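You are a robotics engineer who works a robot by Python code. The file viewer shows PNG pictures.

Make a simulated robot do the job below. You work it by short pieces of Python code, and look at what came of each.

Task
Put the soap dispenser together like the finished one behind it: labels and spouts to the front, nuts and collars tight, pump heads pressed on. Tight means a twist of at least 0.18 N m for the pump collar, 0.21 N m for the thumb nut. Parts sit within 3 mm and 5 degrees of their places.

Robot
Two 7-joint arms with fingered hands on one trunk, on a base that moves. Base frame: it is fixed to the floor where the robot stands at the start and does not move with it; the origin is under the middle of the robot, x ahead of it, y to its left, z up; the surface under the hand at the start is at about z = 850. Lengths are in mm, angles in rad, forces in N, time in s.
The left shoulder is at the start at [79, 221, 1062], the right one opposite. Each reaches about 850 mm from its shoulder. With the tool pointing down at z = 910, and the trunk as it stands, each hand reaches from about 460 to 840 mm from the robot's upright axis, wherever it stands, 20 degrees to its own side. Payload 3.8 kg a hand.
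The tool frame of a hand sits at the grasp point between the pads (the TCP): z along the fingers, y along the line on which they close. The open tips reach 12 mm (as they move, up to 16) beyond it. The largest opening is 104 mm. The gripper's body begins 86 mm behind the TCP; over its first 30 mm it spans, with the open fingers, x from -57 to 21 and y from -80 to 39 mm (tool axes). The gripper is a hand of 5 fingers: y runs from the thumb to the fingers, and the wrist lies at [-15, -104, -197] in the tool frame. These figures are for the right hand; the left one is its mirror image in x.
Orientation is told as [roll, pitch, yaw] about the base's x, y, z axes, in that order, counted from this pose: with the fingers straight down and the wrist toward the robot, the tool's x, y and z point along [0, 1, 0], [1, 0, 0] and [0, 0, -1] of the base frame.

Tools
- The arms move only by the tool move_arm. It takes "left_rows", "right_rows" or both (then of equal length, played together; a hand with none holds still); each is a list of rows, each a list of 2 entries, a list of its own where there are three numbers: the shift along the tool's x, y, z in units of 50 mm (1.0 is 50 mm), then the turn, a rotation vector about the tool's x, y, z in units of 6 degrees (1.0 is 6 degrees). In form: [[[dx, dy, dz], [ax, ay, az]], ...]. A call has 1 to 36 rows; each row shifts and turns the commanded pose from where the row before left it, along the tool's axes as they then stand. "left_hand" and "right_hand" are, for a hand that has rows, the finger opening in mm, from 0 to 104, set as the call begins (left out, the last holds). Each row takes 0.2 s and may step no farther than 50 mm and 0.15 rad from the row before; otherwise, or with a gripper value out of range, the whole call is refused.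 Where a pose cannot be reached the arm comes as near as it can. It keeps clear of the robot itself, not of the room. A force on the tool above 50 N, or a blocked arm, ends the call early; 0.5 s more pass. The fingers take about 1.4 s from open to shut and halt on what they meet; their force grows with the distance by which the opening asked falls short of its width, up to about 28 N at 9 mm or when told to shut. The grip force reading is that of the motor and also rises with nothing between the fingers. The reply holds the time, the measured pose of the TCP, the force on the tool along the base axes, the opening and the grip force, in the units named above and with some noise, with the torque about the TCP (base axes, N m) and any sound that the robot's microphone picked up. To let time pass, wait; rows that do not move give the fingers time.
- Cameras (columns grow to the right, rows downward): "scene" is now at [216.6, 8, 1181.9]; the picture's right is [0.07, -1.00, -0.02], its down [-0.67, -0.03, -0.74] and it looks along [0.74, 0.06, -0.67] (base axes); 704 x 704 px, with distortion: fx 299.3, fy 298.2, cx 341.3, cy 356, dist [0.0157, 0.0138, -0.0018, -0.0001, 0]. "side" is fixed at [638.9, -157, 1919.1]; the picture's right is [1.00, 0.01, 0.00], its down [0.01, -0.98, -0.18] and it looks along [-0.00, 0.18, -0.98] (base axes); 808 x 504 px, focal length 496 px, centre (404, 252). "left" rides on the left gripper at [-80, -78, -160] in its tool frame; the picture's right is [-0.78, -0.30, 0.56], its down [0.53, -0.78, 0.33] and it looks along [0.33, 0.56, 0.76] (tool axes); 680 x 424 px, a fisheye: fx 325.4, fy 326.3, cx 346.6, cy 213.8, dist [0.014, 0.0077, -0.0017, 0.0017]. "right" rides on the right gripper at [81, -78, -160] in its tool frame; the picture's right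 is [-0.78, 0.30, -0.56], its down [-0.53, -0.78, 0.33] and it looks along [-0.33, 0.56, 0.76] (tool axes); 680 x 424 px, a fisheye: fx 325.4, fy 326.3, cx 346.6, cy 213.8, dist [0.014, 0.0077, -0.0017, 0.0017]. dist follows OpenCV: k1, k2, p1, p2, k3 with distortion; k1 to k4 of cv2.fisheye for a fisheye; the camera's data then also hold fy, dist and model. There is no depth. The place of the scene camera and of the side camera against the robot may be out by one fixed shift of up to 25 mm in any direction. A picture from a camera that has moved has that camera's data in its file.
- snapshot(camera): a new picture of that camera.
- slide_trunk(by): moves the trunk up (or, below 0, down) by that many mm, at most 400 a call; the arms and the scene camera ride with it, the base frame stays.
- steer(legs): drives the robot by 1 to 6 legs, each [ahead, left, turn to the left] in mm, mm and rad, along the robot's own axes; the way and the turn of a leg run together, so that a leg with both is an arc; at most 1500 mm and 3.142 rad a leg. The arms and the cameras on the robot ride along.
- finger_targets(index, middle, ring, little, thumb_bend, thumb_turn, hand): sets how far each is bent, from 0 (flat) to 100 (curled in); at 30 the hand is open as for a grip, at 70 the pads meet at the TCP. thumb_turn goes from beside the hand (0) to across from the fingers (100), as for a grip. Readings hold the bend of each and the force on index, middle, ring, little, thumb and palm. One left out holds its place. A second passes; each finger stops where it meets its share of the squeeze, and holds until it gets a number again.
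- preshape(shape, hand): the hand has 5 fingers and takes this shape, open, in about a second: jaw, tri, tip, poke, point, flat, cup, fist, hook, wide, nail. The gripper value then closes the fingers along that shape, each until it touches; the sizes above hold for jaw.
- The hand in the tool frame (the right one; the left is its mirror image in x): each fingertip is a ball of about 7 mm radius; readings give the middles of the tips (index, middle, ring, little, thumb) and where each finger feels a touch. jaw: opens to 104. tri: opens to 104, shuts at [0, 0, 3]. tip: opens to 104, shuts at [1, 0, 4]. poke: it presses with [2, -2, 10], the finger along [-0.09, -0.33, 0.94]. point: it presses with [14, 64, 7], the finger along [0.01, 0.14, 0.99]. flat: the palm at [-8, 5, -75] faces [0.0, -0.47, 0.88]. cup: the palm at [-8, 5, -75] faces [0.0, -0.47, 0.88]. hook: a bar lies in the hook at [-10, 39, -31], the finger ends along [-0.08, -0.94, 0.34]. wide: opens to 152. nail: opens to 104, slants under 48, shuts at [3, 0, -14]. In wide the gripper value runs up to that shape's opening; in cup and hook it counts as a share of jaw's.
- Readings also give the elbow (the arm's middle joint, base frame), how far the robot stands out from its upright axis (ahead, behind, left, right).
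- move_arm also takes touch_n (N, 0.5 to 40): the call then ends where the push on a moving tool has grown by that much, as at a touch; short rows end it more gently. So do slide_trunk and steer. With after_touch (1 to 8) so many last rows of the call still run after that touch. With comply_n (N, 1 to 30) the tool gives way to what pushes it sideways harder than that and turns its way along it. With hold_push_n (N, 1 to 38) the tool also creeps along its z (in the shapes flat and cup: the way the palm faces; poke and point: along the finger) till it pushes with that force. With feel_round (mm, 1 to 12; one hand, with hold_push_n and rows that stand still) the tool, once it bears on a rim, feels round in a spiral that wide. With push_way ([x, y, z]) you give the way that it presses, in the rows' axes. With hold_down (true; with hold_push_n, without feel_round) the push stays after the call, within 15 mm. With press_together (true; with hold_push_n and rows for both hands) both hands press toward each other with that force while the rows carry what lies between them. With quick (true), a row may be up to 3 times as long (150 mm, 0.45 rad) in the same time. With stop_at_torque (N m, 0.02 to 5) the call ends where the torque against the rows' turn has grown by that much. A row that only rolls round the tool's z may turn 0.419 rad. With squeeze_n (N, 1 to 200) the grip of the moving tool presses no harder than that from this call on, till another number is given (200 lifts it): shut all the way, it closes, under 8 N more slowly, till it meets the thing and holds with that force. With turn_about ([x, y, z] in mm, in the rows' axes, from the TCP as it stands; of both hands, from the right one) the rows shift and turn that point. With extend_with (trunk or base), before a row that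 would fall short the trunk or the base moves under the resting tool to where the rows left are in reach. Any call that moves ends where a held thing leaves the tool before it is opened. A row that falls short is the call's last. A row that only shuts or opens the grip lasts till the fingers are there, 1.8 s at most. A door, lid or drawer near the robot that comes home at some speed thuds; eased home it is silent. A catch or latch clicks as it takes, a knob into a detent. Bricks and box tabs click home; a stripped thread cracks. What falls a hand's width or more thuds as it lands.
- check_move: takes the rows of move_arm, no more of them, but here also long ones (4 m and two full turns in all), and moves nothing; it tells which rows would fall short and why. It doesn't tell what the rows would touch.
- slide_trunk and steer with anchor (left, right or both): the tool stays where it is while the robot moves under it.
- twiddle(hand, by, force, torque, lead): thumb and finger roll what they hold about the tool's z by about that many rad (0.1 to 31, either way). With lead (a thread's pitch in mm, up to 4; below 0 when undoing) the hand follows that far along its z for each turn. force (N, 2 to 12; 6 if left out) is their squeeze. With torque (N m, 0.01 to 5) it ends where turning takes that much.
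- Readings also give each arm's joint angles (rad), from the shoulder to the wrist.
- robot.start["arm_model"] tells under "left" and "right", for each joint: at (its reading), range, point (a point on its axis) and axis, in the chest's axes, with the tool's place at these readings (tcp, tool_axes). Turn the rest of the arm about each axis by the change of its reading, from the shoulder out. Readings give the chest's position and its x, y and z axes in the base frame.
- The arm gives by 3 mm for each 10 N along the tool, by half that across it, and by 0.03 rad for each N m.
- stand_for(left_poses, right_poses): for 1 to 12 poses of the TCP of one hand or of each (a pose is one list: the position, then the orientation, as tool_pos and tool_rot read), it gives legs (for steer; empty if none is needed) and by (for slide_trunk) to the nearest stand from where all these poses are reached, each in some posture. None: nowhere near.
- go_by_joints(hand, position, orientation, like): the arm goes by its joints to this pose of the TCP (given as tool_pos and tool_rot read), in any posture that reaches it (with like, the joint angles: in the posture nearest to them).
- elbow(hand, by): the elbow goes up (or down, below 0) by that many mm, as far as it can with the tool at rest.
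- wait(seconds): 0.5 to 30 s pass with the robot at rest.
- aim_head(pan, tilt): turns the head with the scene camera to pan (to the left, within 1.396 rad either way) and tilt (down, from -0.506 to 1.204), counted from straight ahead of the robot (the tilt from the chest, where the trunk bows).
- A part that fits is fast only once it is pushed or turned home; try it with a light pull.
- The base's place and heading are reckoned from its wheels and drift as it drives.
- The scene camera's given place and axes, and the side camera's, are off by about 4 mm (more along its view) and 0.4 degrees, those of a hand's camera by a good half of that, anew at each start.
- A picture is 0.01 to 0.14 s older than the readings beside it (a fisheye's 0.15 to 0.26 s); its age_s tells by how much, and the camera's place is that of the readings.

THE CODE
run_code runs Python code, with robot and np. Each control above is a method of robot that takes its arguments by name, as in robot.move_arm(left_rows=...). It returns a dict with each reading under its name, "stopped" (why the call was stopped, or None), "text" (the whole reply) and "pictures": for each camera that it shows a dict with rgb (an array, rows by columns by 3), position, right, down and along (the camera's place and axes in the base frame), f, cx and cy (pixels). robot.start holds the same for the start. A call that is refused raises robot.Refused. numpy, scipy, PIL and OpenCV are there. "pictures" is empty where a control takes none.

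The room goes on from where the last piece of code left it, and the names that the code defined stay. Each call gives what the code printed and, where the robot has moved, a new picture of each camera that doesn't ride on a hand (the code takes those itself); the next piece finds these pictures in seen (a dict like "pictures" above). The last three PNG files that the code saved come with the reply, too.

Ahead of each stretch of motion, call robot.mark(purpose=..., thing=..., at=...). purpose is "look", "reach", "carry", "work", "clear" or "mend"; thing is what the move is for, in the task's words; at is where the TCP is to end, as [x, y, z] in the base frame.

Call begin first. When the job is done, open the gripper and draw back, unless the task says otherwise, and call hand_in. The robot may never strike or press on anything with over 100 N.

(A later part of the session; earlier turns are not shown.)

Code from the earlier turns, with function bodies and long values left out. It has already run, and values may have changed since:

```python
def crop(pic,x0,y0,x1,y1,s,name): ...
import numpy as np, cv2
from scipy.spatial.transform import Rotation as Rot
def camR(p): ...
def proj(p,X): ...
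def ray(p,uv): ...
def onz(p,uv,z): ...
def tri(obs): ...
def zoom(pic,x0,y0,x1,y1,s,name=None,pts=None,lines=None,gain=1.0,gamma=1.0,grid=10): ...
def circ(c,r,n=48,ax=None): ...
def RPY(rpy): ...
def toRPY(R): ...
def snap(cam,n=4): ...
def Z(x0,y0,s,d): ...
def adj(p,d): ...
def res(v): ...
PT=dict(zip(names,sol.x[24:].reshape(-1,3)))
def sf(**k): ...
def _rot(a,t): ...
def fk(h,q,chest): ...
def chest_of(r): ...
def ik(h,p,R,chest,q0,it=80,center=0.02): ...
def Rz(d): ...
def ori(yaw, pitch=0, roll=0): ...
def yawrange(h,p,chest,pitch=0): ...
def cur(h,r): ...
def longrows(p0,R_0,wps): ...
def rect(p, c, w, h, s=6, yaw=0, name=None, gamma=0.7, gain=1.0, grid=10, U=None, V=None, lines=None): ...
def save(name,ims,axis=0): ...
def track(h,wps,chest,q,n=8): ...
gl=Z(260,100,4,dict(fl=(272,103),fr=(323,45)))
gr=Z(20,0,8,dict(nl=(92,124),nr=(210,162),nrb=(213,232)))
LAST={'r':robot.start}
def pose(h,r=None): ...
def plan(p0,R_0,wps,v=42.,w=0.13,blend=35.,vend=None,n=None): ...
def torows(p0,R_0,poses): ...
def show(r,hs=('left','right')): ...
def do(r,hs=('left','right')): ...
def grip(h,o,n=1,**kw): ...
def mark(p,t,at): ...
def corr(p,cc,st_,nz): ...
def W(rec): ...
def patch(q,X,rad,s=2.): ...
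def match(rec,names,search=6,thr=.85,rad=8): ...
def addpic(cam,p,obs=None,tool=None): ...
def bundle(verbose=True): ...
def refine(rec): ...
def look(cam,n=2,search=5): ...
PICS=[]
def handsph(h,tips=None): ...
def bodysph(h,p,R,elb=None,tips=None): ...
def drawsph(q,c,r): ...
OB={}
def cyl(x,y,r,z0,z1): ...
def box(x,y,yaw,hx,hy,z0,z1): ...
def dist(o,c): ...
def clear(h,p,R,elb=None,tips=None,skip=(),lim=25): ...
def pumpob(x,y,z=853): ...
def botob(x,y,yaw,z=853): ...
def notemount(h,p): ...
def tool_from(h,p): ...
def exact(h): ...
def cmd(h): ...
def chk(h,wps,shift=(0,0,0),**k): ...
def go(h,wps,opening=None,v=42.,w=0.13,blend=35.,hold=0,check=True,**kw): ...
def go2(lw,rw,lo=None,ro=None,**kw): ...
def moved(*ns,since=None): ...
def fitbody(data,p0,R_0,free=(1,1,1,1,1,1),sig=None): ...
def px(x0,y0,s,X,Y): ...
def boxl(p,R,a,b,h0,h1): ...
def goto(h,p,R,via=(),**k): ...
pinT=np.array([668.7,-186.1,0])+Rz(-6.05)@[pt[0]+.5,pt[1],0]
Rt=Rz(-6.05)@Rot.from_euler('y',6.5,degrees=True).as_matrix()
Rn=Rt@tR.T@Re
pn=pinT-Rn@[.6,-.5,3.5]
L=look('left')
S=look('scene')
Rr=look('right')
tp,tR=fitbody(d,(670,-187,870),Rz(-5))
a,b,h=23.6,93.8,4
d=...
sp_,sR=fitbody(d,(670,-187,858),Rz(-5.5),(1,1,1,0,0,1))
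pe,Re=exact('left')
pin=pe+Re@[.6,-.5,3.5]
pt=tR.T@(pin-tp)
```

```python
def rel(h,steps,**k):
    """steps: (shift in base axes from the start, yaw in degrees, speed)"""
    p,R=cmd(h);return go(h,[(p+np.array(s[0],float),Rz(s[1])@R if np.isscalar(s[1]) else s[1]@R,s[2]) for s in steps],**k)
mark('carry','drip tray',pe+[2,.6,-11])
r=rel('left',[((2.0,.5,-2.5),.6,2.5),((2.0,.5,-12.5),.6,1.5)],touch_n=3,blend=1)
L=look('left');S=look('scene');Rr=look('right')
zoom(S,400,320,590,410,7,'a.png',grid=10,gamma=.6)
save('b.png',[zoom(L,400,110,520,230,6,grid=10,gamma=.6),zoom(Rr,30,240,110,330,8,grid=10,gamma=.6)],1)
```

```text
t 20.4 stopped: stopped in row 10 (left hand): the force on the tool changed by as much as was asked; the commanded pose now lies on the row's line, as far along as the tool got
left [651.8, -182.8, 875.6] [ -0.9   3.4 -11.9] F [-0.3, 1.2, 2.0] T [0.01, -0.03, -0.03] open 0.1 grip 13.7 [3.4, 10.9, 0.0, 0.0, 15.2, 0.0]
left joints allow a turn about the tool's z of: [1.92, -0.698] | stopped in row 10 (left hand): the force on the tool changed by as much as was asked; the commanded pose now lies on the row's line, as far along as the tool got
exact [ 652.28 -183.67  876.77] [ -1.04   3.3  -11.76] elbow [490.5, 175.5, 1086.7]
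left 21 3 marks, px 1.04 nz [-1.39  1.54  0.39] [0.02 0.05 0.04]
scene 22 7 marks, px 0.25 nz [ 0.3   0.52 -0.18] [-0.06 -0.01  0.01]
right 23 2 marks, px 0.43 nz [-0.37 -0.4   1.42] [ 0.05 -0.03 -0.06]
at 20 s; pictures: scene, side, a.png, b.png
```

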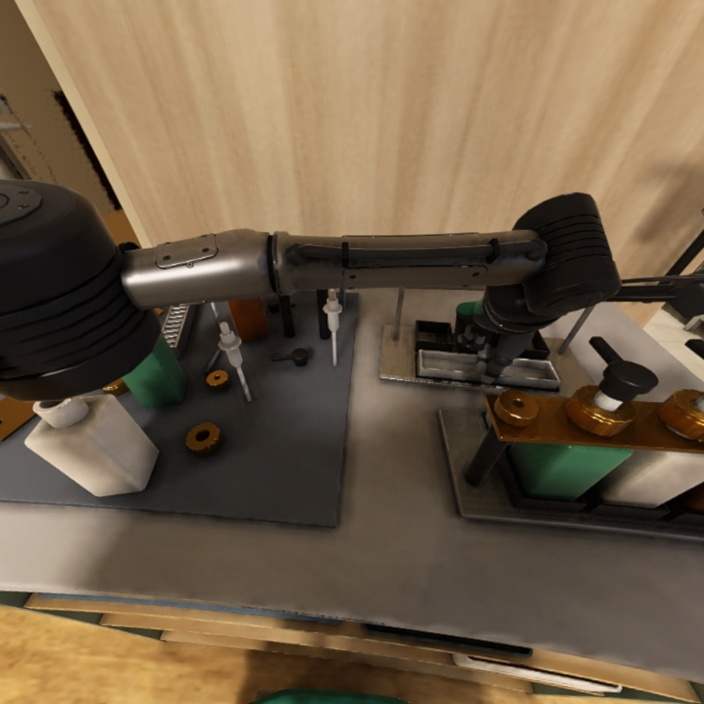

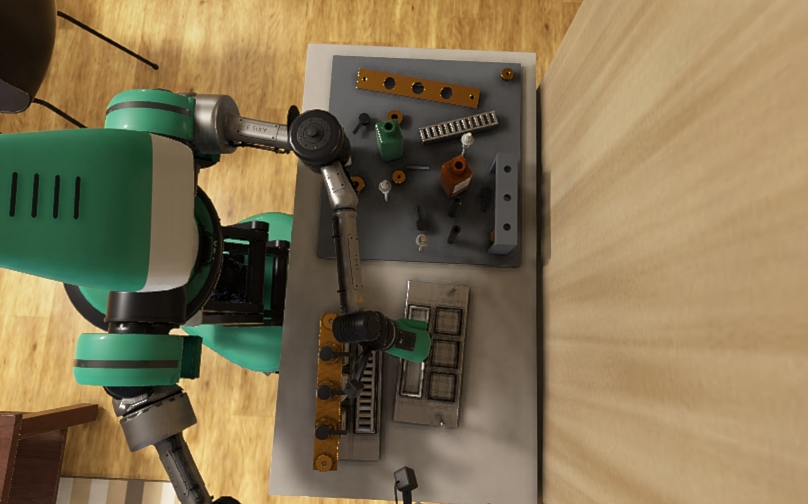

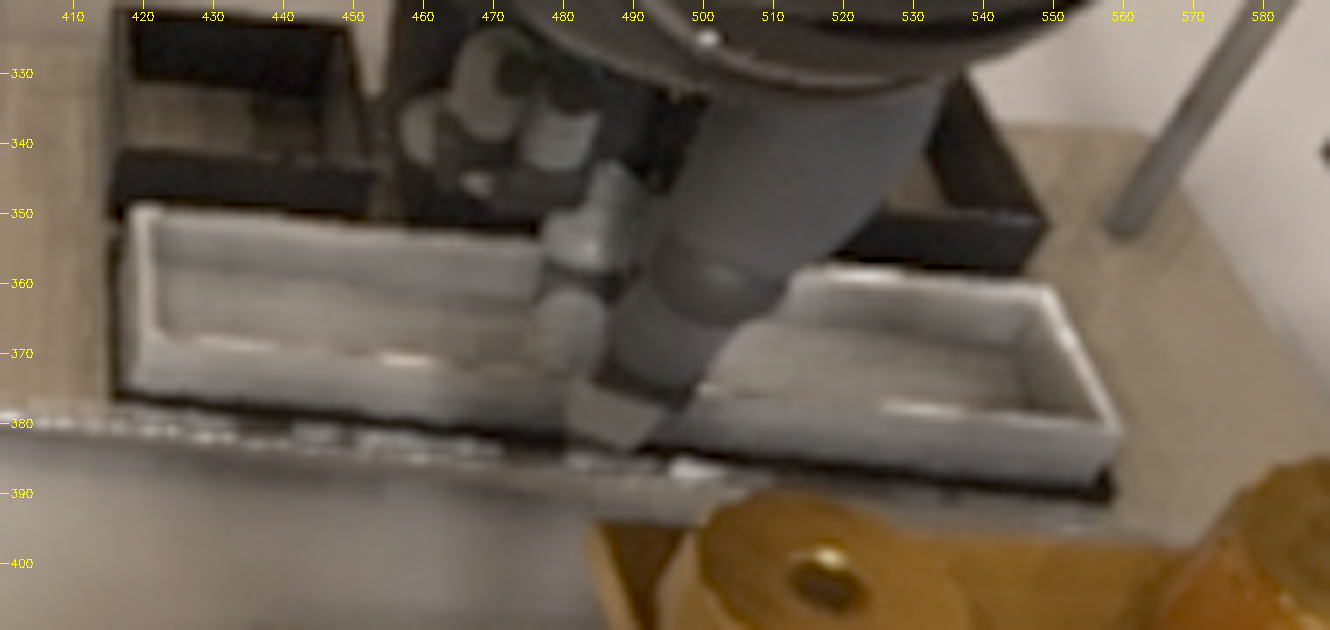

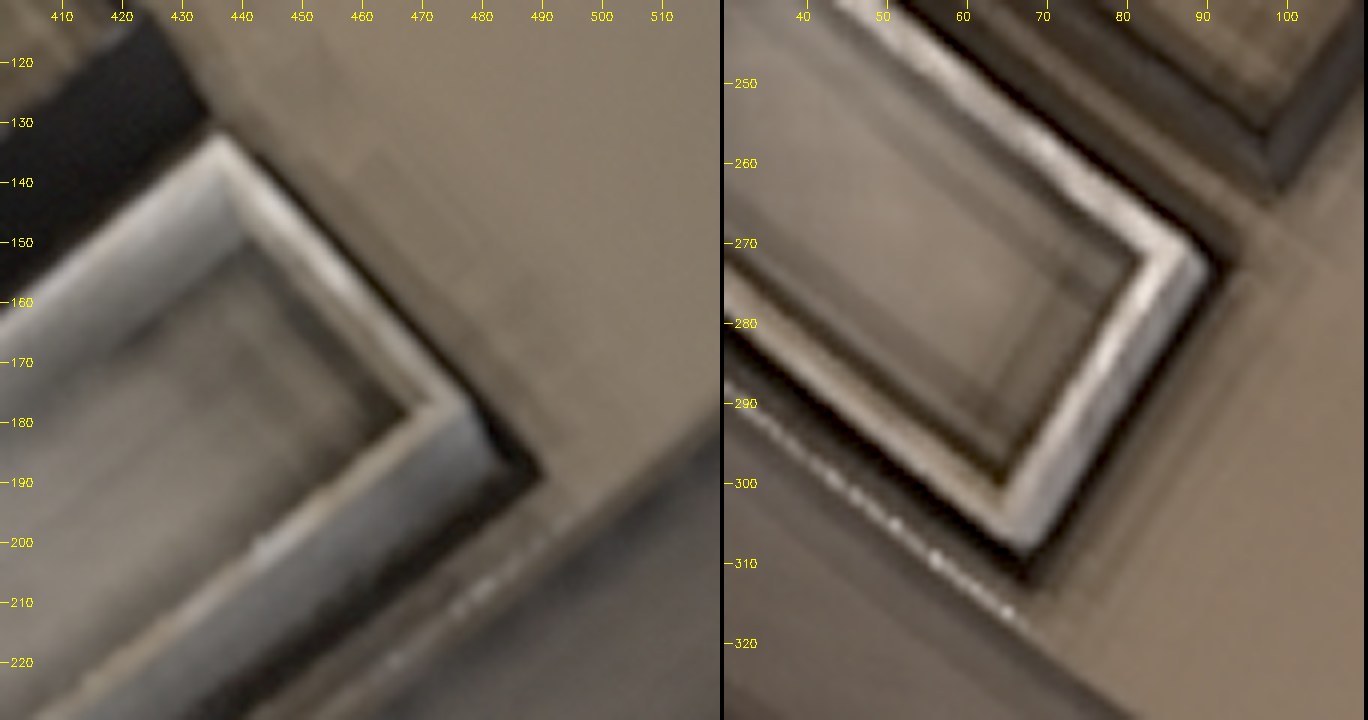

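```python
moved('sl_fl','sl_fr','sl_nl','sl_nr',since=18)
mark('clear','drip tray',(652,-184,930))
r=grip('left',12)
GC=np.array([763.5,306.8,0]);gy=14.8
gp=GC+Rz(gy)@[15,0,0]
wp=[((654,-182,1030),ori(-12,2),32),((740,200,1045),ori(-60)),(gp+[0,0,1020],ori(gy-90)),(gp+[0,0,930],None,30)]
tipsO=[[-8,31,5],[9,32,5],[25,-7,-56],[37,-8,-62],[0,-32,4]]
print([c for c in (clear('left',p,R,None,tipsO,lim=15) for p,R in plan(*cmd('left'),wp)) if c]);print(clear('left',gp+[0,0,880],ori(gy-90),None,tipsO))
print(chk('left',wp+[(gp+[0,0,880],None)]))
```

```text
t 22.5 stopped: None
left [652.3, -183.3, 875.6] [ -1.    3.4 -11.9] F [-2.3, 0.1, 1.9] T [0.03, -0.02, 0.01] open 10.4 grip 0.2 [0.5, 1.6, 0.1, 0.0, 0.1, 0.0]
left joints allow a turn about the tool's z of: [1.92, -0.698]
[{'pockets': (12.2, 30)}, {'pump3': (15.0, 25)}, {'pump3': (8.3, 25)}, {'pump3': (6.5, 24)}]
{'pump3': (11.8, 24)}
every row is in reach |
at 22 s; pictures: scene, side
```

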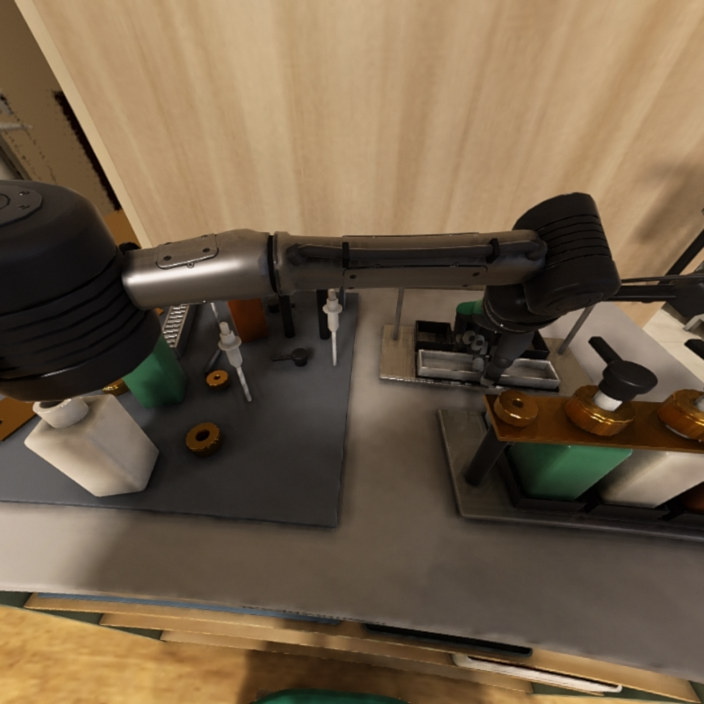

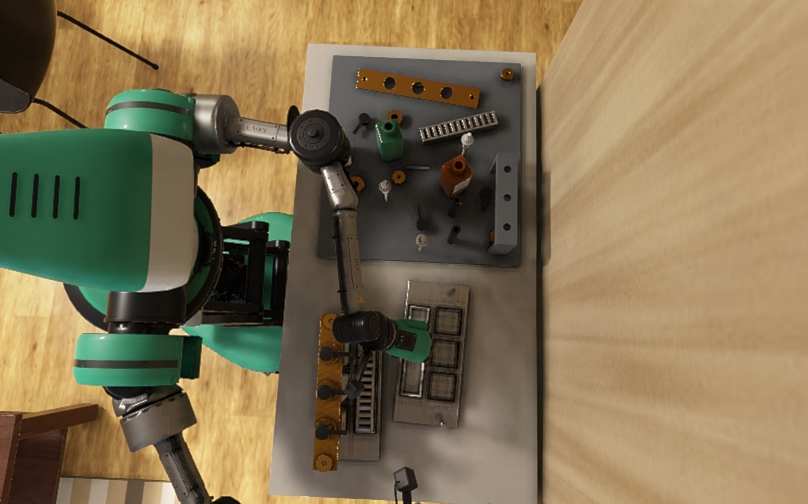

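```python
gp=GC+Rz(gy)@[20,0,0];nrm=Rz(gy)@[0,1.,0]
r=go('left',[((652,-182,925),ori(-12,3),25)])
mark('reach','grate',gp+[0,0,881])
wp=[((656,-180,1030),ori(-12,2)),((740,200,1045),ori(-60)),(gp+nrm*12+[0,0,1020],ori(gy-90)),(gp+nrm*8+[0,0,915],None,30)]
print([c for c in (clear('left',p,R,None,tipsO,lim=15) for p,R in plan(*cmd('left'),wp)) if c])
r=go('left',wp,opening=46);print(r['left_fingertips'])
L=look('left');S=look('scene')
zoom(L,0,0,680,424,2,'a.png',grid=40,gamma=.6);zoom(S,400,320,590,410,5,'b.png',grid=10,gamma=.6);
```

```text
t 23.6 stopped: None
left [653.7, -181.7, 923.0] [  0.2   3.2 -12.3] F [0.8, 0.5, -0.3] T [-0.01, -0.02, 0.0] open 10.6 grip 0.1 [0.0, 0.0, 0.0, 0.1, 0.1, 0.1]
left joints allow a turn about the tool's z of: [1.92, -0.698]
exact [ 653.92 -182.51  922.17] [  0.22   3.15 -12.17] elbow [489.4, 174.4, 1105.5]
[{'pump3': (14.8, 24)}, {'pump3': (14.9, 24)}]
t 28.3 stopped: None
left [780.9, 317.4, 915.6] [  0.1   0.5 -75.3] F [0.1, 0.5, 0.2] T [0.0, -0.01, 0.04] open 44.8 grip 0.0 [0.0, 0.0, 0.1, 0.0, 0.0, 0.0]
left joints allow a turn about the tool's z of: [0.175, -3.316]
exact [782.3  318.61 916.38] [ -0.08   0.37 -75.29] elbow [445.7, 384.1, 1056.0]
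[[-8.8, 29.5, 4.4], [8.4, 29.9, 3.6], [25.0, -7.3, -56.2], [35.8, -8.1, -61.8], [-0.4, -30.6, 3.2]]
left 24 9 marks, px 0.29 nz [ 1.87  1.24 -0.9 ] [-0.02  0.12  0.13]
scene 25 19 marks, px 0.22 nz [-0.    0.   -0.22] [ 0.01  0.   -0.02]
at 28 s; pictures: scene, side, a.png, b.png
```

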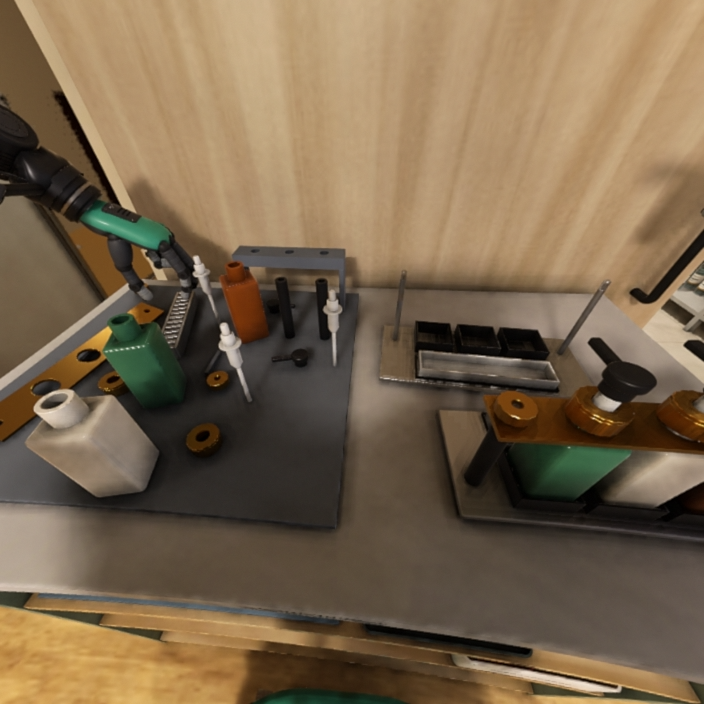

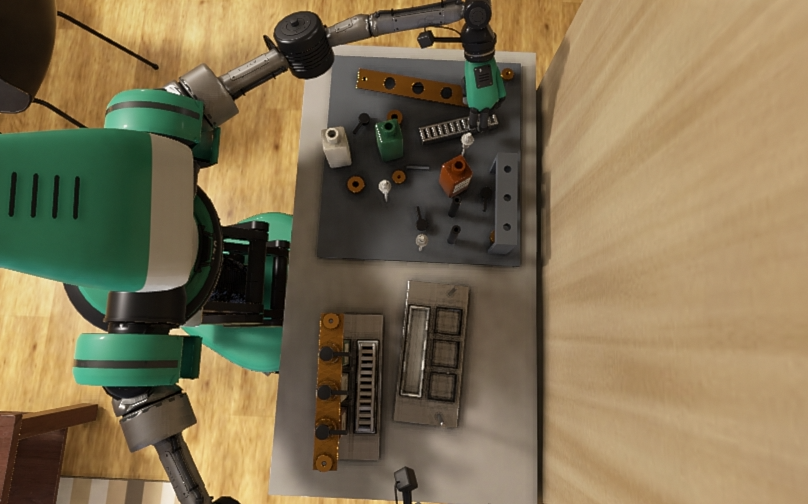

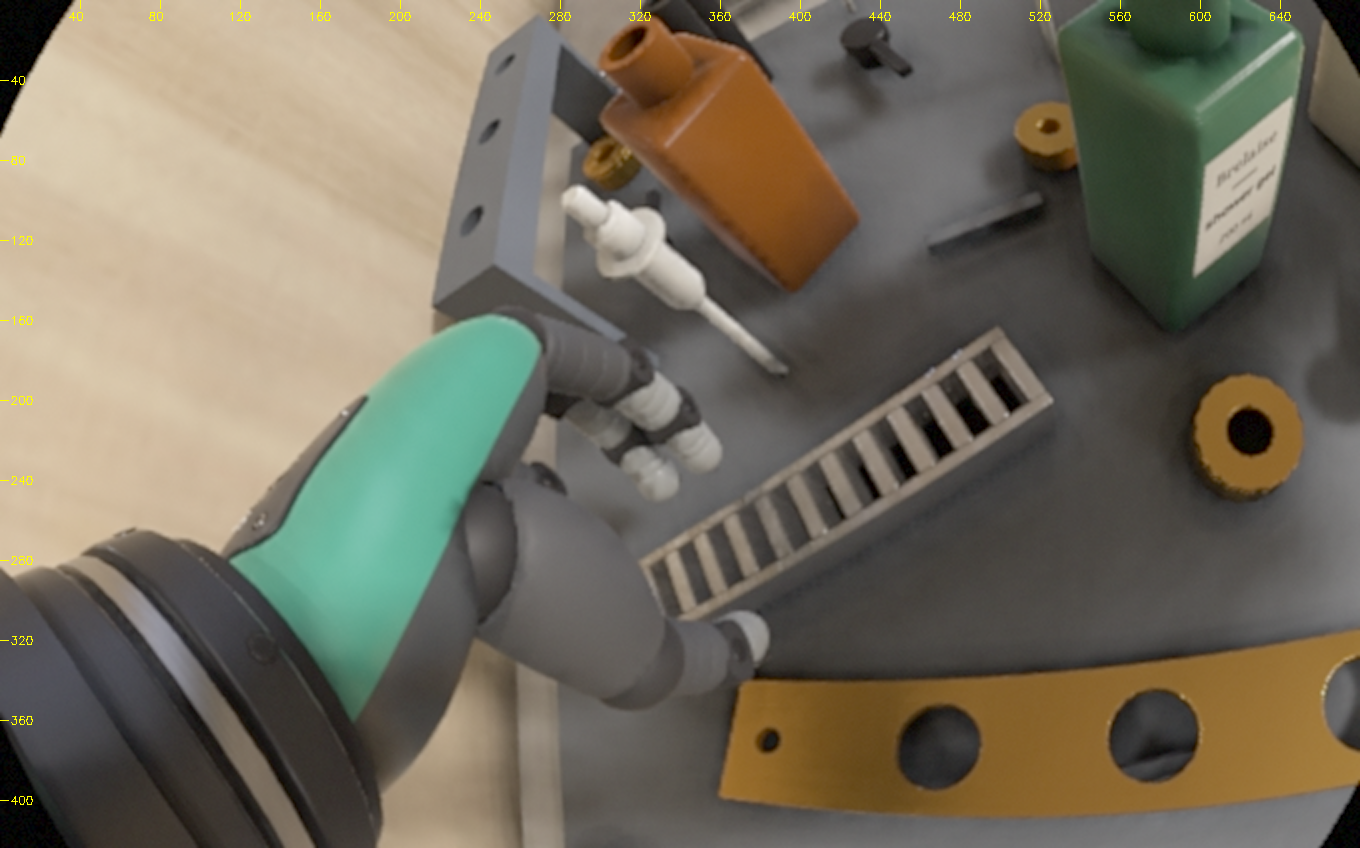

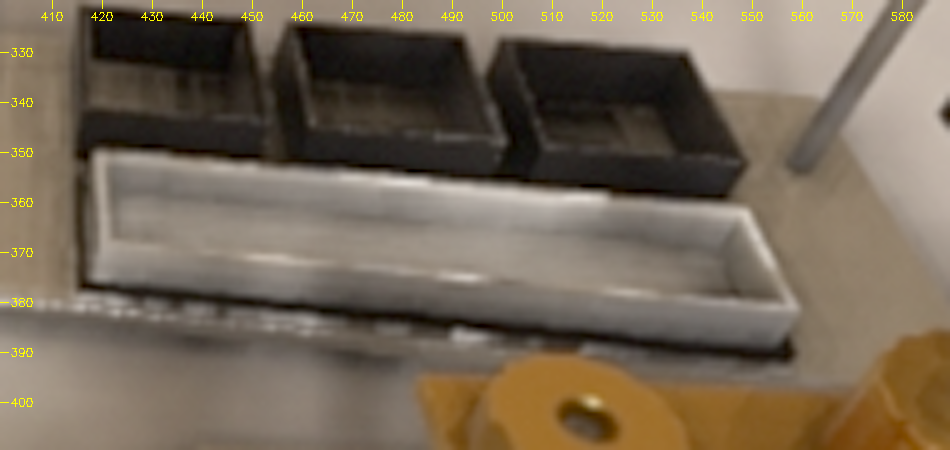

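```python
m=Z(0,0,2,dict(g_nr=(998,326),g_nl=(1055,401),g_fr=(640,562),p3top=(573,200),p3tip=(784,373),head1=(864,36)))
L['rec']['obs'].update(m);L['rec']['man']=set(m)
PICS[5]['obs'].update(Z(0,0,2,dict(g_nr=(886,474),g_nl=(849,513),g_fr=(731,319),g_fl=(701,349))))
PICS[1]['obs'].update({'g_'+k:v for k,v in Z(310,50,6,dict(nl=(655,470),fl=(1107,363),fr=(1131,438),nr=(678,545))).items()})
PICS[3]['obs'].update({'g_'+k:v for k,v in gr.items() if k!='nrb'});PICS[2]['obs'].update({'g_'+k:v for k,v in gl.items()})
bundle()
for n in('g_nr','g_nl','g_fr','g_fl','p3top','p3tip','col2','nut1','gneck','oneck','wneck','pl_s1','pl_s2','pl_h1','pl_h2','slA','slB'): print(n,PT[n].round(1))
L=W(PICS[24])
save('a.png',[rect(L,GC+[0,0,881],220,60,6,gy+90,gamma=.6),rect(W(PICS[5]),GC+[0,0,881],220,60,6,gy+90,gamma=.6)])
zoom(L,520,0,680,170,6,'b.png',grid=20,gamma=.6);
```

```text
scene [15.74 -2.83 10.46] [0.3  0.38 0.13]
side [ 7.7  17.51  2.36] [ 0.14 -0.02 -0.06]
left [ 1.07  0.42 -2.2 ] [-0.34  0.06  0.27]
right [ 0.77 -0.99  1.07] [-0.16 -0.05  0.14]
{0: ([-2.2, -1.0], -0.01), 1: ([0.0, 0.0], 0.0)}
scene 1 8 med px 0.21 nz [ 0.33  0.12 -0.26] [-0.   -0.01 -0.01]
right 1 2 med px 1.11 nz [ 0.01 -0.24  0.12] [-0.01 -0.01 -0.03]
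scene 1 5 med px 0.27 nz [ 0.1   0.09 -0.11] [ 0. -0.  0.]
right 1 2 med px 0.75 nz [-0.06  0.02  0.19] [ 0.02 -0.   -0.01]
left 1 15 med px 0.23 nz [ 0.58  0.21 -0.14] [0.01 0.01 0.06]
scene 1 19 med px 0.18 nz [-0.05 -0.03 -0.08] [-0.    0.01 -0.02]
g_nr [682.  266.7 881.9]
g_nl [673.3 297.4 881. ]
g_fr [849.4 311.1 880. ]
g_fl [841.7 343.3 878.7]
p3top [770.5 238.4 984.1]
p3tip [769.2 239.2 859.5]
col2 [616.9 326.7 875.9]
nut1 [629.3 187.4 873.3]
gneck [607.9 253.8 983.6]
oneck [748.7 174.8 983.7]
wneck [495.9 236.9 983.9]
pl_s1 [546.5 421.9 869.5]
pl_s2 [793.8 380.2 869.4]
pl_h1 [604.9 411.3 869.6]
pl_h2 [670.  402.  867.5]
slA [747.6 108.9 962.4]
slB [745.5  49.1 962.5]
at 28 s; pictures: a.png, b.png
```

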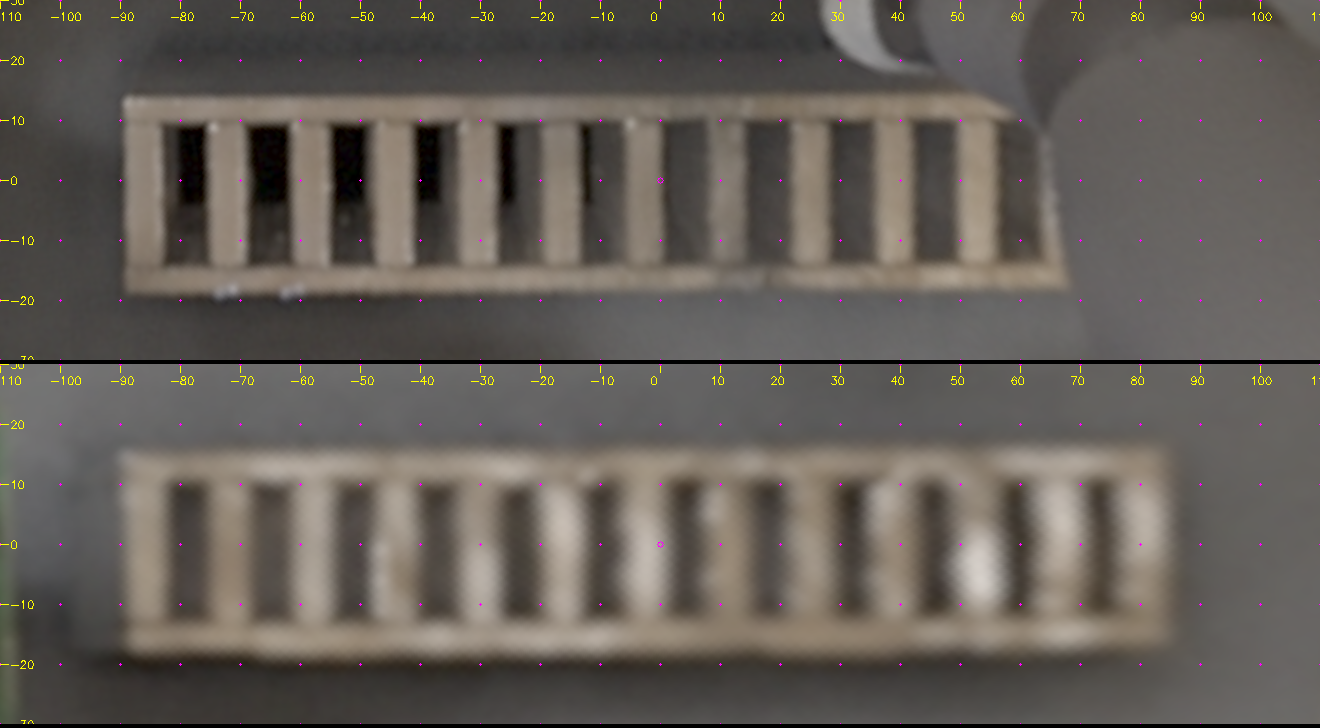

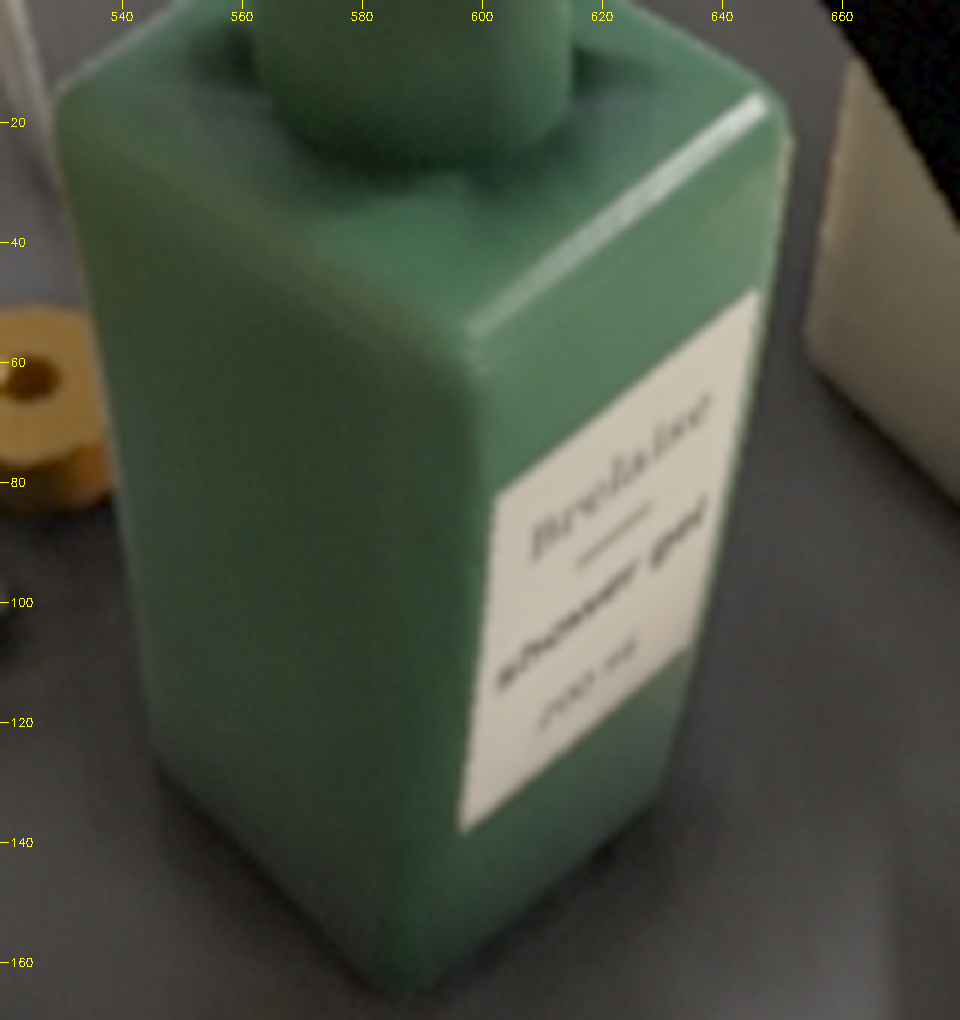

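```python
del PICS[24]['obs']['g_fr'];PICS[24]['man'].discard('g_fr')
ba=open('ba.py').read().replace("[.9]*3+[.0015]*3","[.5]*3+[.001]*3").replace("        return np.concatenate(out)\n    v0","        out.append(np.array([(X[ix[n]][2]-z)/.15 for n,z in ANCH.items()]))\n        return np.concatenate(out)\n    v0").replace("    from scipy.optimize._numdiff","    for k,n in enumerate(ANCH): M[row+b+k,c+3*ix[n]+2]=1\n    from scipy.optimize._numdiff")
open('ba.py','w').write(ba);exec(ba)
ANCH={'col1':PT['col1'][2]+2.4}
bundle()
L=W(PICS[24]);nz=PICS[24]['nz']
gc=(PT['g_nr']+PT['g_nl'])/2+Rz(gy)@[86.2,0,0];print(gc,PT['g_nr'],PT['g_nl'],nz)
gp=gc-nz[:3]*[1,1,0]+Rz(gy)@[19,0,0];gp[2]=883.0
print(gp,clear('left',gp,ori(gy-90),None,LAST['r']['left_fingertips']))
r=goto('left',gp,ori(gy-90),via=[(gp+[0,0,14],ori(gy-90),14)],sp=8,blend=5)
L=look('left')
zoom(L,280,150,560,360,4,'a.png',grid=20,gamma=.6);
```

```text
scene [15.75 -4.45  9.12] [0.29 0.37 0.13]
side [ 7.64 17.13  0.54] [ 0.14 -0.02 -0.07]
left [ 0.03 -0.23 -3.76] [-0.35  0.04  0.27]
right [ 1.74 -1.59 -0.37] [-0.14 -0.05  0.14]
{0: ([-2.2, -1.1], -0.01), 1: ([0.0, 0.0], 0.0)}
scene 1 8 med px 0.21 nz [ 0.32  0.12 -0.26] [-0.   -0.01 -0.01]
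right 1 2 med px 1.11 nz [ 0.01 -0.23  0.12] [-0.01 -0.01 -0.03]
scene 1 5 med px 0.28 nz [ 0.1   0.08 -0.11] [ 0. -0.  0.]
right 1 2 med px 0.76 nz [-0.06  0.03  0.19] [ 0.02 -0.   -0.01]
left 1 14 med px 0.22 nz [ 0.54  0.11 -0.1 ] [0.   0.02 0.06]
scene 1 19 med px 0.17 nz [-0.05 -0.03 -0.08] [-0.    0.01 -0.02]
[760.91 304.04 883.57] [681.93 266.68 884.02] [673.21 297.35 883.13] [ 0.54  0.11 -0.1   0.    0.    0.  ]
[778.74 308.78 883.  ] {'pump3': (9.3, 24)}
t 29.8 stopped: None
left [778.0, 308.8, 883.5] [  0.   -0.1 -75.4] F [0.0, -0.6, 0.0] T [-0.01, 0.0, -0.01] open 44.8 grip 0.0 [0.1, 0.0, 0.1, 0.0, 0.0, 0.0]
left joints allow a turn about the tool's z of: [0.175, -3.491]
exact [780.31 309.69 883.99] [ -0.12  -0.12 -75.24] elbow [440.4, 390.5, 1036.5]
left 26 5 marks, px 0.42 nz [-1.39  0.28  0.67] [0.01 0.07 0.03]
at 30 s; pictures: scene, side, a.png
```

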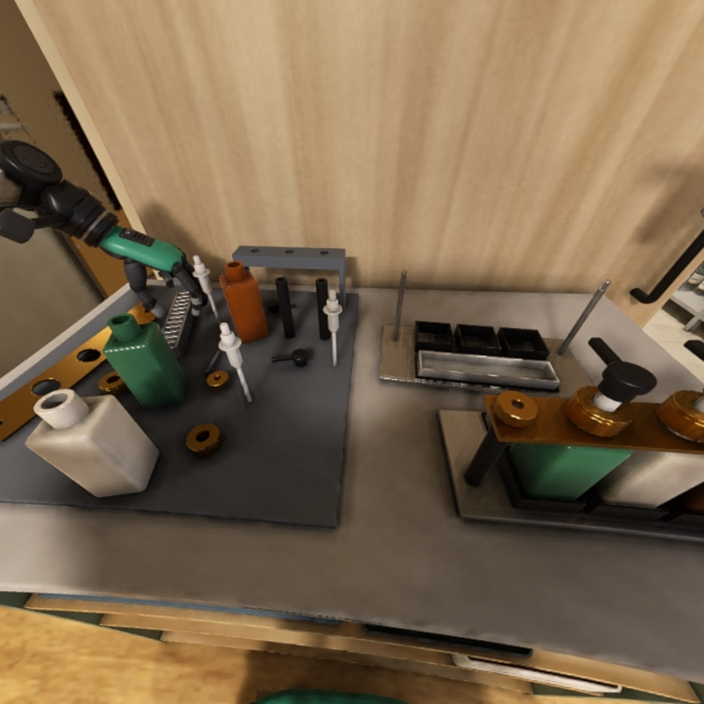

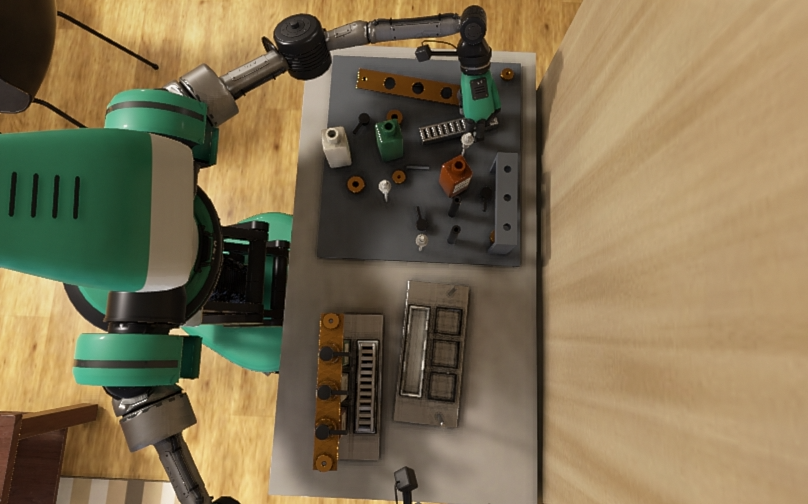

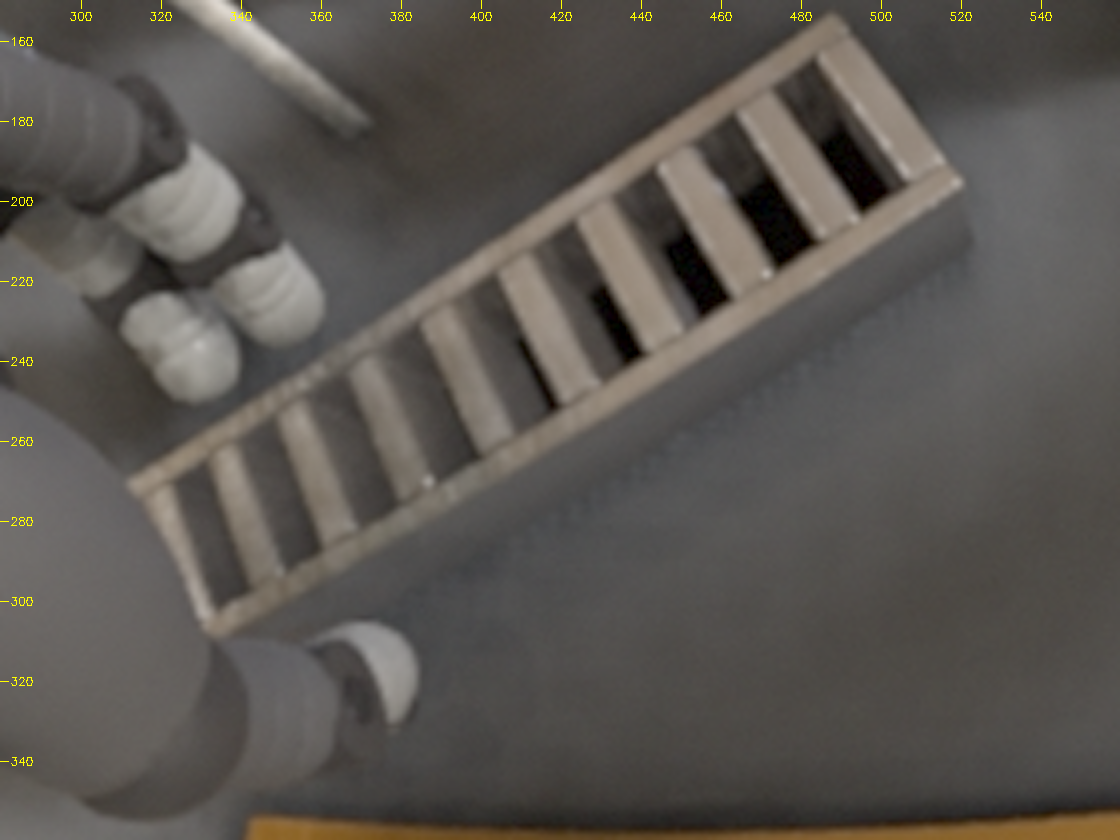

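```python
ba=open('ba.py').read().replace("[.5]*3+[.001]*3","[.9]*3+[.0012]*3");open('ba.py','w').write(ba);exec(ba)
def exact(h):
    p=robot.snapshot(camera=h)['pictures'][h];notemount(h,p);a=tool_from(h,p);b=pose(h)
    return (a[0]+b[0])/2,Rot.from_rotvec(Rot.from_matrix(b[1]@a[1].T).as_rotvec()/2).as_matrix()@a[1]
r=rel('left',[((0,0,-1.2),0,2)],opening=0,squeeze_n=20,hold=3)
print(r['left_fingertips'],r['left_touch'])
```

```text
t 31.7 stopped: None
left [779.9, 309.7, 882.2] [ -0.1  -0.1 -75.4] F [0.4, 0.9, 0.1] T [0.01, 0.04, -0.03] open 25.2 grip 20.5 [9.5, 8.9, 0.1, 0.0, 18.5, 0.0]
left joints allow a turn about the tool's z of: [0.175, -3.491]
exact [780.5  309.74 882.14] [ -0.1   -0.1  -75.34] elbow [441.9, 391.2, 1036.2]
[[-8.0, 20.5, 4.0], [9.3, 21.7, 3.6], [24.6, -6.8, -62.9], [36.3, -6.7, -68.9], [-0.2, -20.6, 2.7]] [[-8.3, 16.1, 4.3], [9.6, 16.1, 3.9], None, None, [0.0, -15.7, 3.1]]
at 32 s; pictures: scene, side
```

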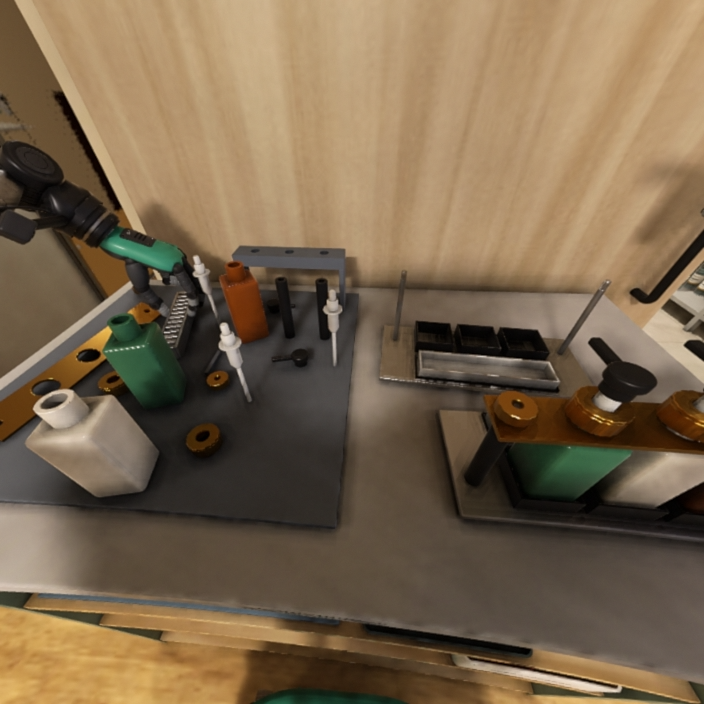

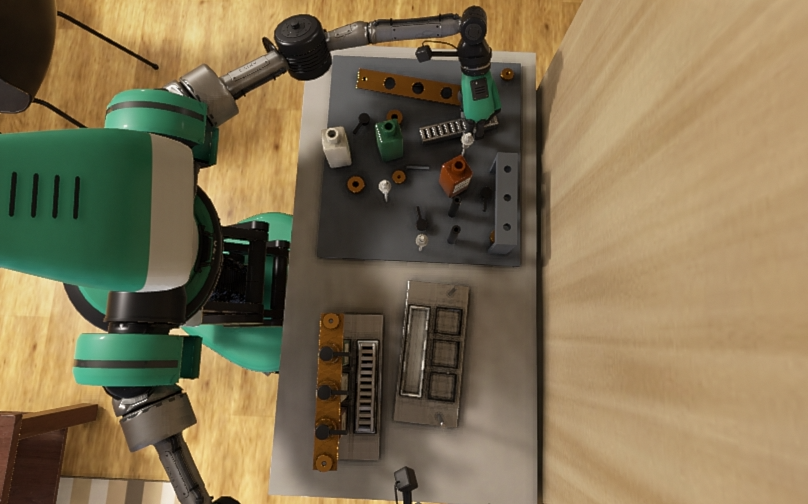

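```python
moved('g_nr','g_nl');OB['tray']=[box(669,-186,-6.1,20,90,850,879)]
TRC=np.array([668.6,-186.0,0]);tg=TRC+Rz(-6.1)@[0,20,0]
mark('carry','grate',tg+[0,0,889])
pc=cmd('left')[0]
wp=[(pc+nrm*10+[0,0,45],None,25),(pc+nrm*10+[-5,0,160],None),((700,-60,1050),ori(-15)),(tg+[2,0,1010],ori(-6.1)),(tg+[2,0,924],None,25)]
print([c for c in (clear('left',p,R,None,LAST['r']['left_fingertips'],lim=15) for p,R in plan(*cmd('left'),wp)) if c])
r=go('left',wp);print(r['left_fingertips'],r['left_touch'])
L=look('left');S=look('scene');Rr=look('right')
zoom(S,400,300,590,410,7,'a.png',grid=10,gamma=.6)
save('b.png',[zoom(L,400,110,540,240,6,grid=10,gamma=.6),zoom(Rr,20,220,110,330,6,grid=10,gamma=.6)],1)
```

```text
[{'pump3': (14.5, 24)}]
t 37.2 stopped: None
left [672.1, -165.8, 923.8] [ 0.2  0.1 -6.5] F [-0.8, -0.1, -2.0] T [0.04, -0.03, 0.0] open 25.1 grip 20.0 [9.3, 9.1, 0.0, 0.0, 18.2, 0.1]
left joints allow a turn about the tool's z of: [1.92, -0.698]
exact [ 672.64 -165.74  923.69] [ 0.23  0.12 -6.48] elbow [490.4, 179.9, 1111.9]
[[-9.5, 20.8, 3.9], [9.3, 21.7, 3.6], [25.1, -4.9, -64.9], [37.0, -5.6, -70.9], [-0.2, -20.6, 2.7]] [[-9.7, 15.4, 4.1], [8.9, 15.9, 4.5], None, None, [0.2, -16.2, 3.3]]
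left 27 1 marks, px -1.00 nz [0. 0. 0.] [0. 0. 0.]
scene 28 16 marks, px 0.25 nz [ 0.27  0.33 -0.03] [-0.03  0.01 -0.  ]
right 29 2 marks, px 0.10 nz [-0.26 -0.18  0.56] [ 0.02 -0.01  0.  ]
at 37 s; pictures: scene, side, a.png, b.png
```

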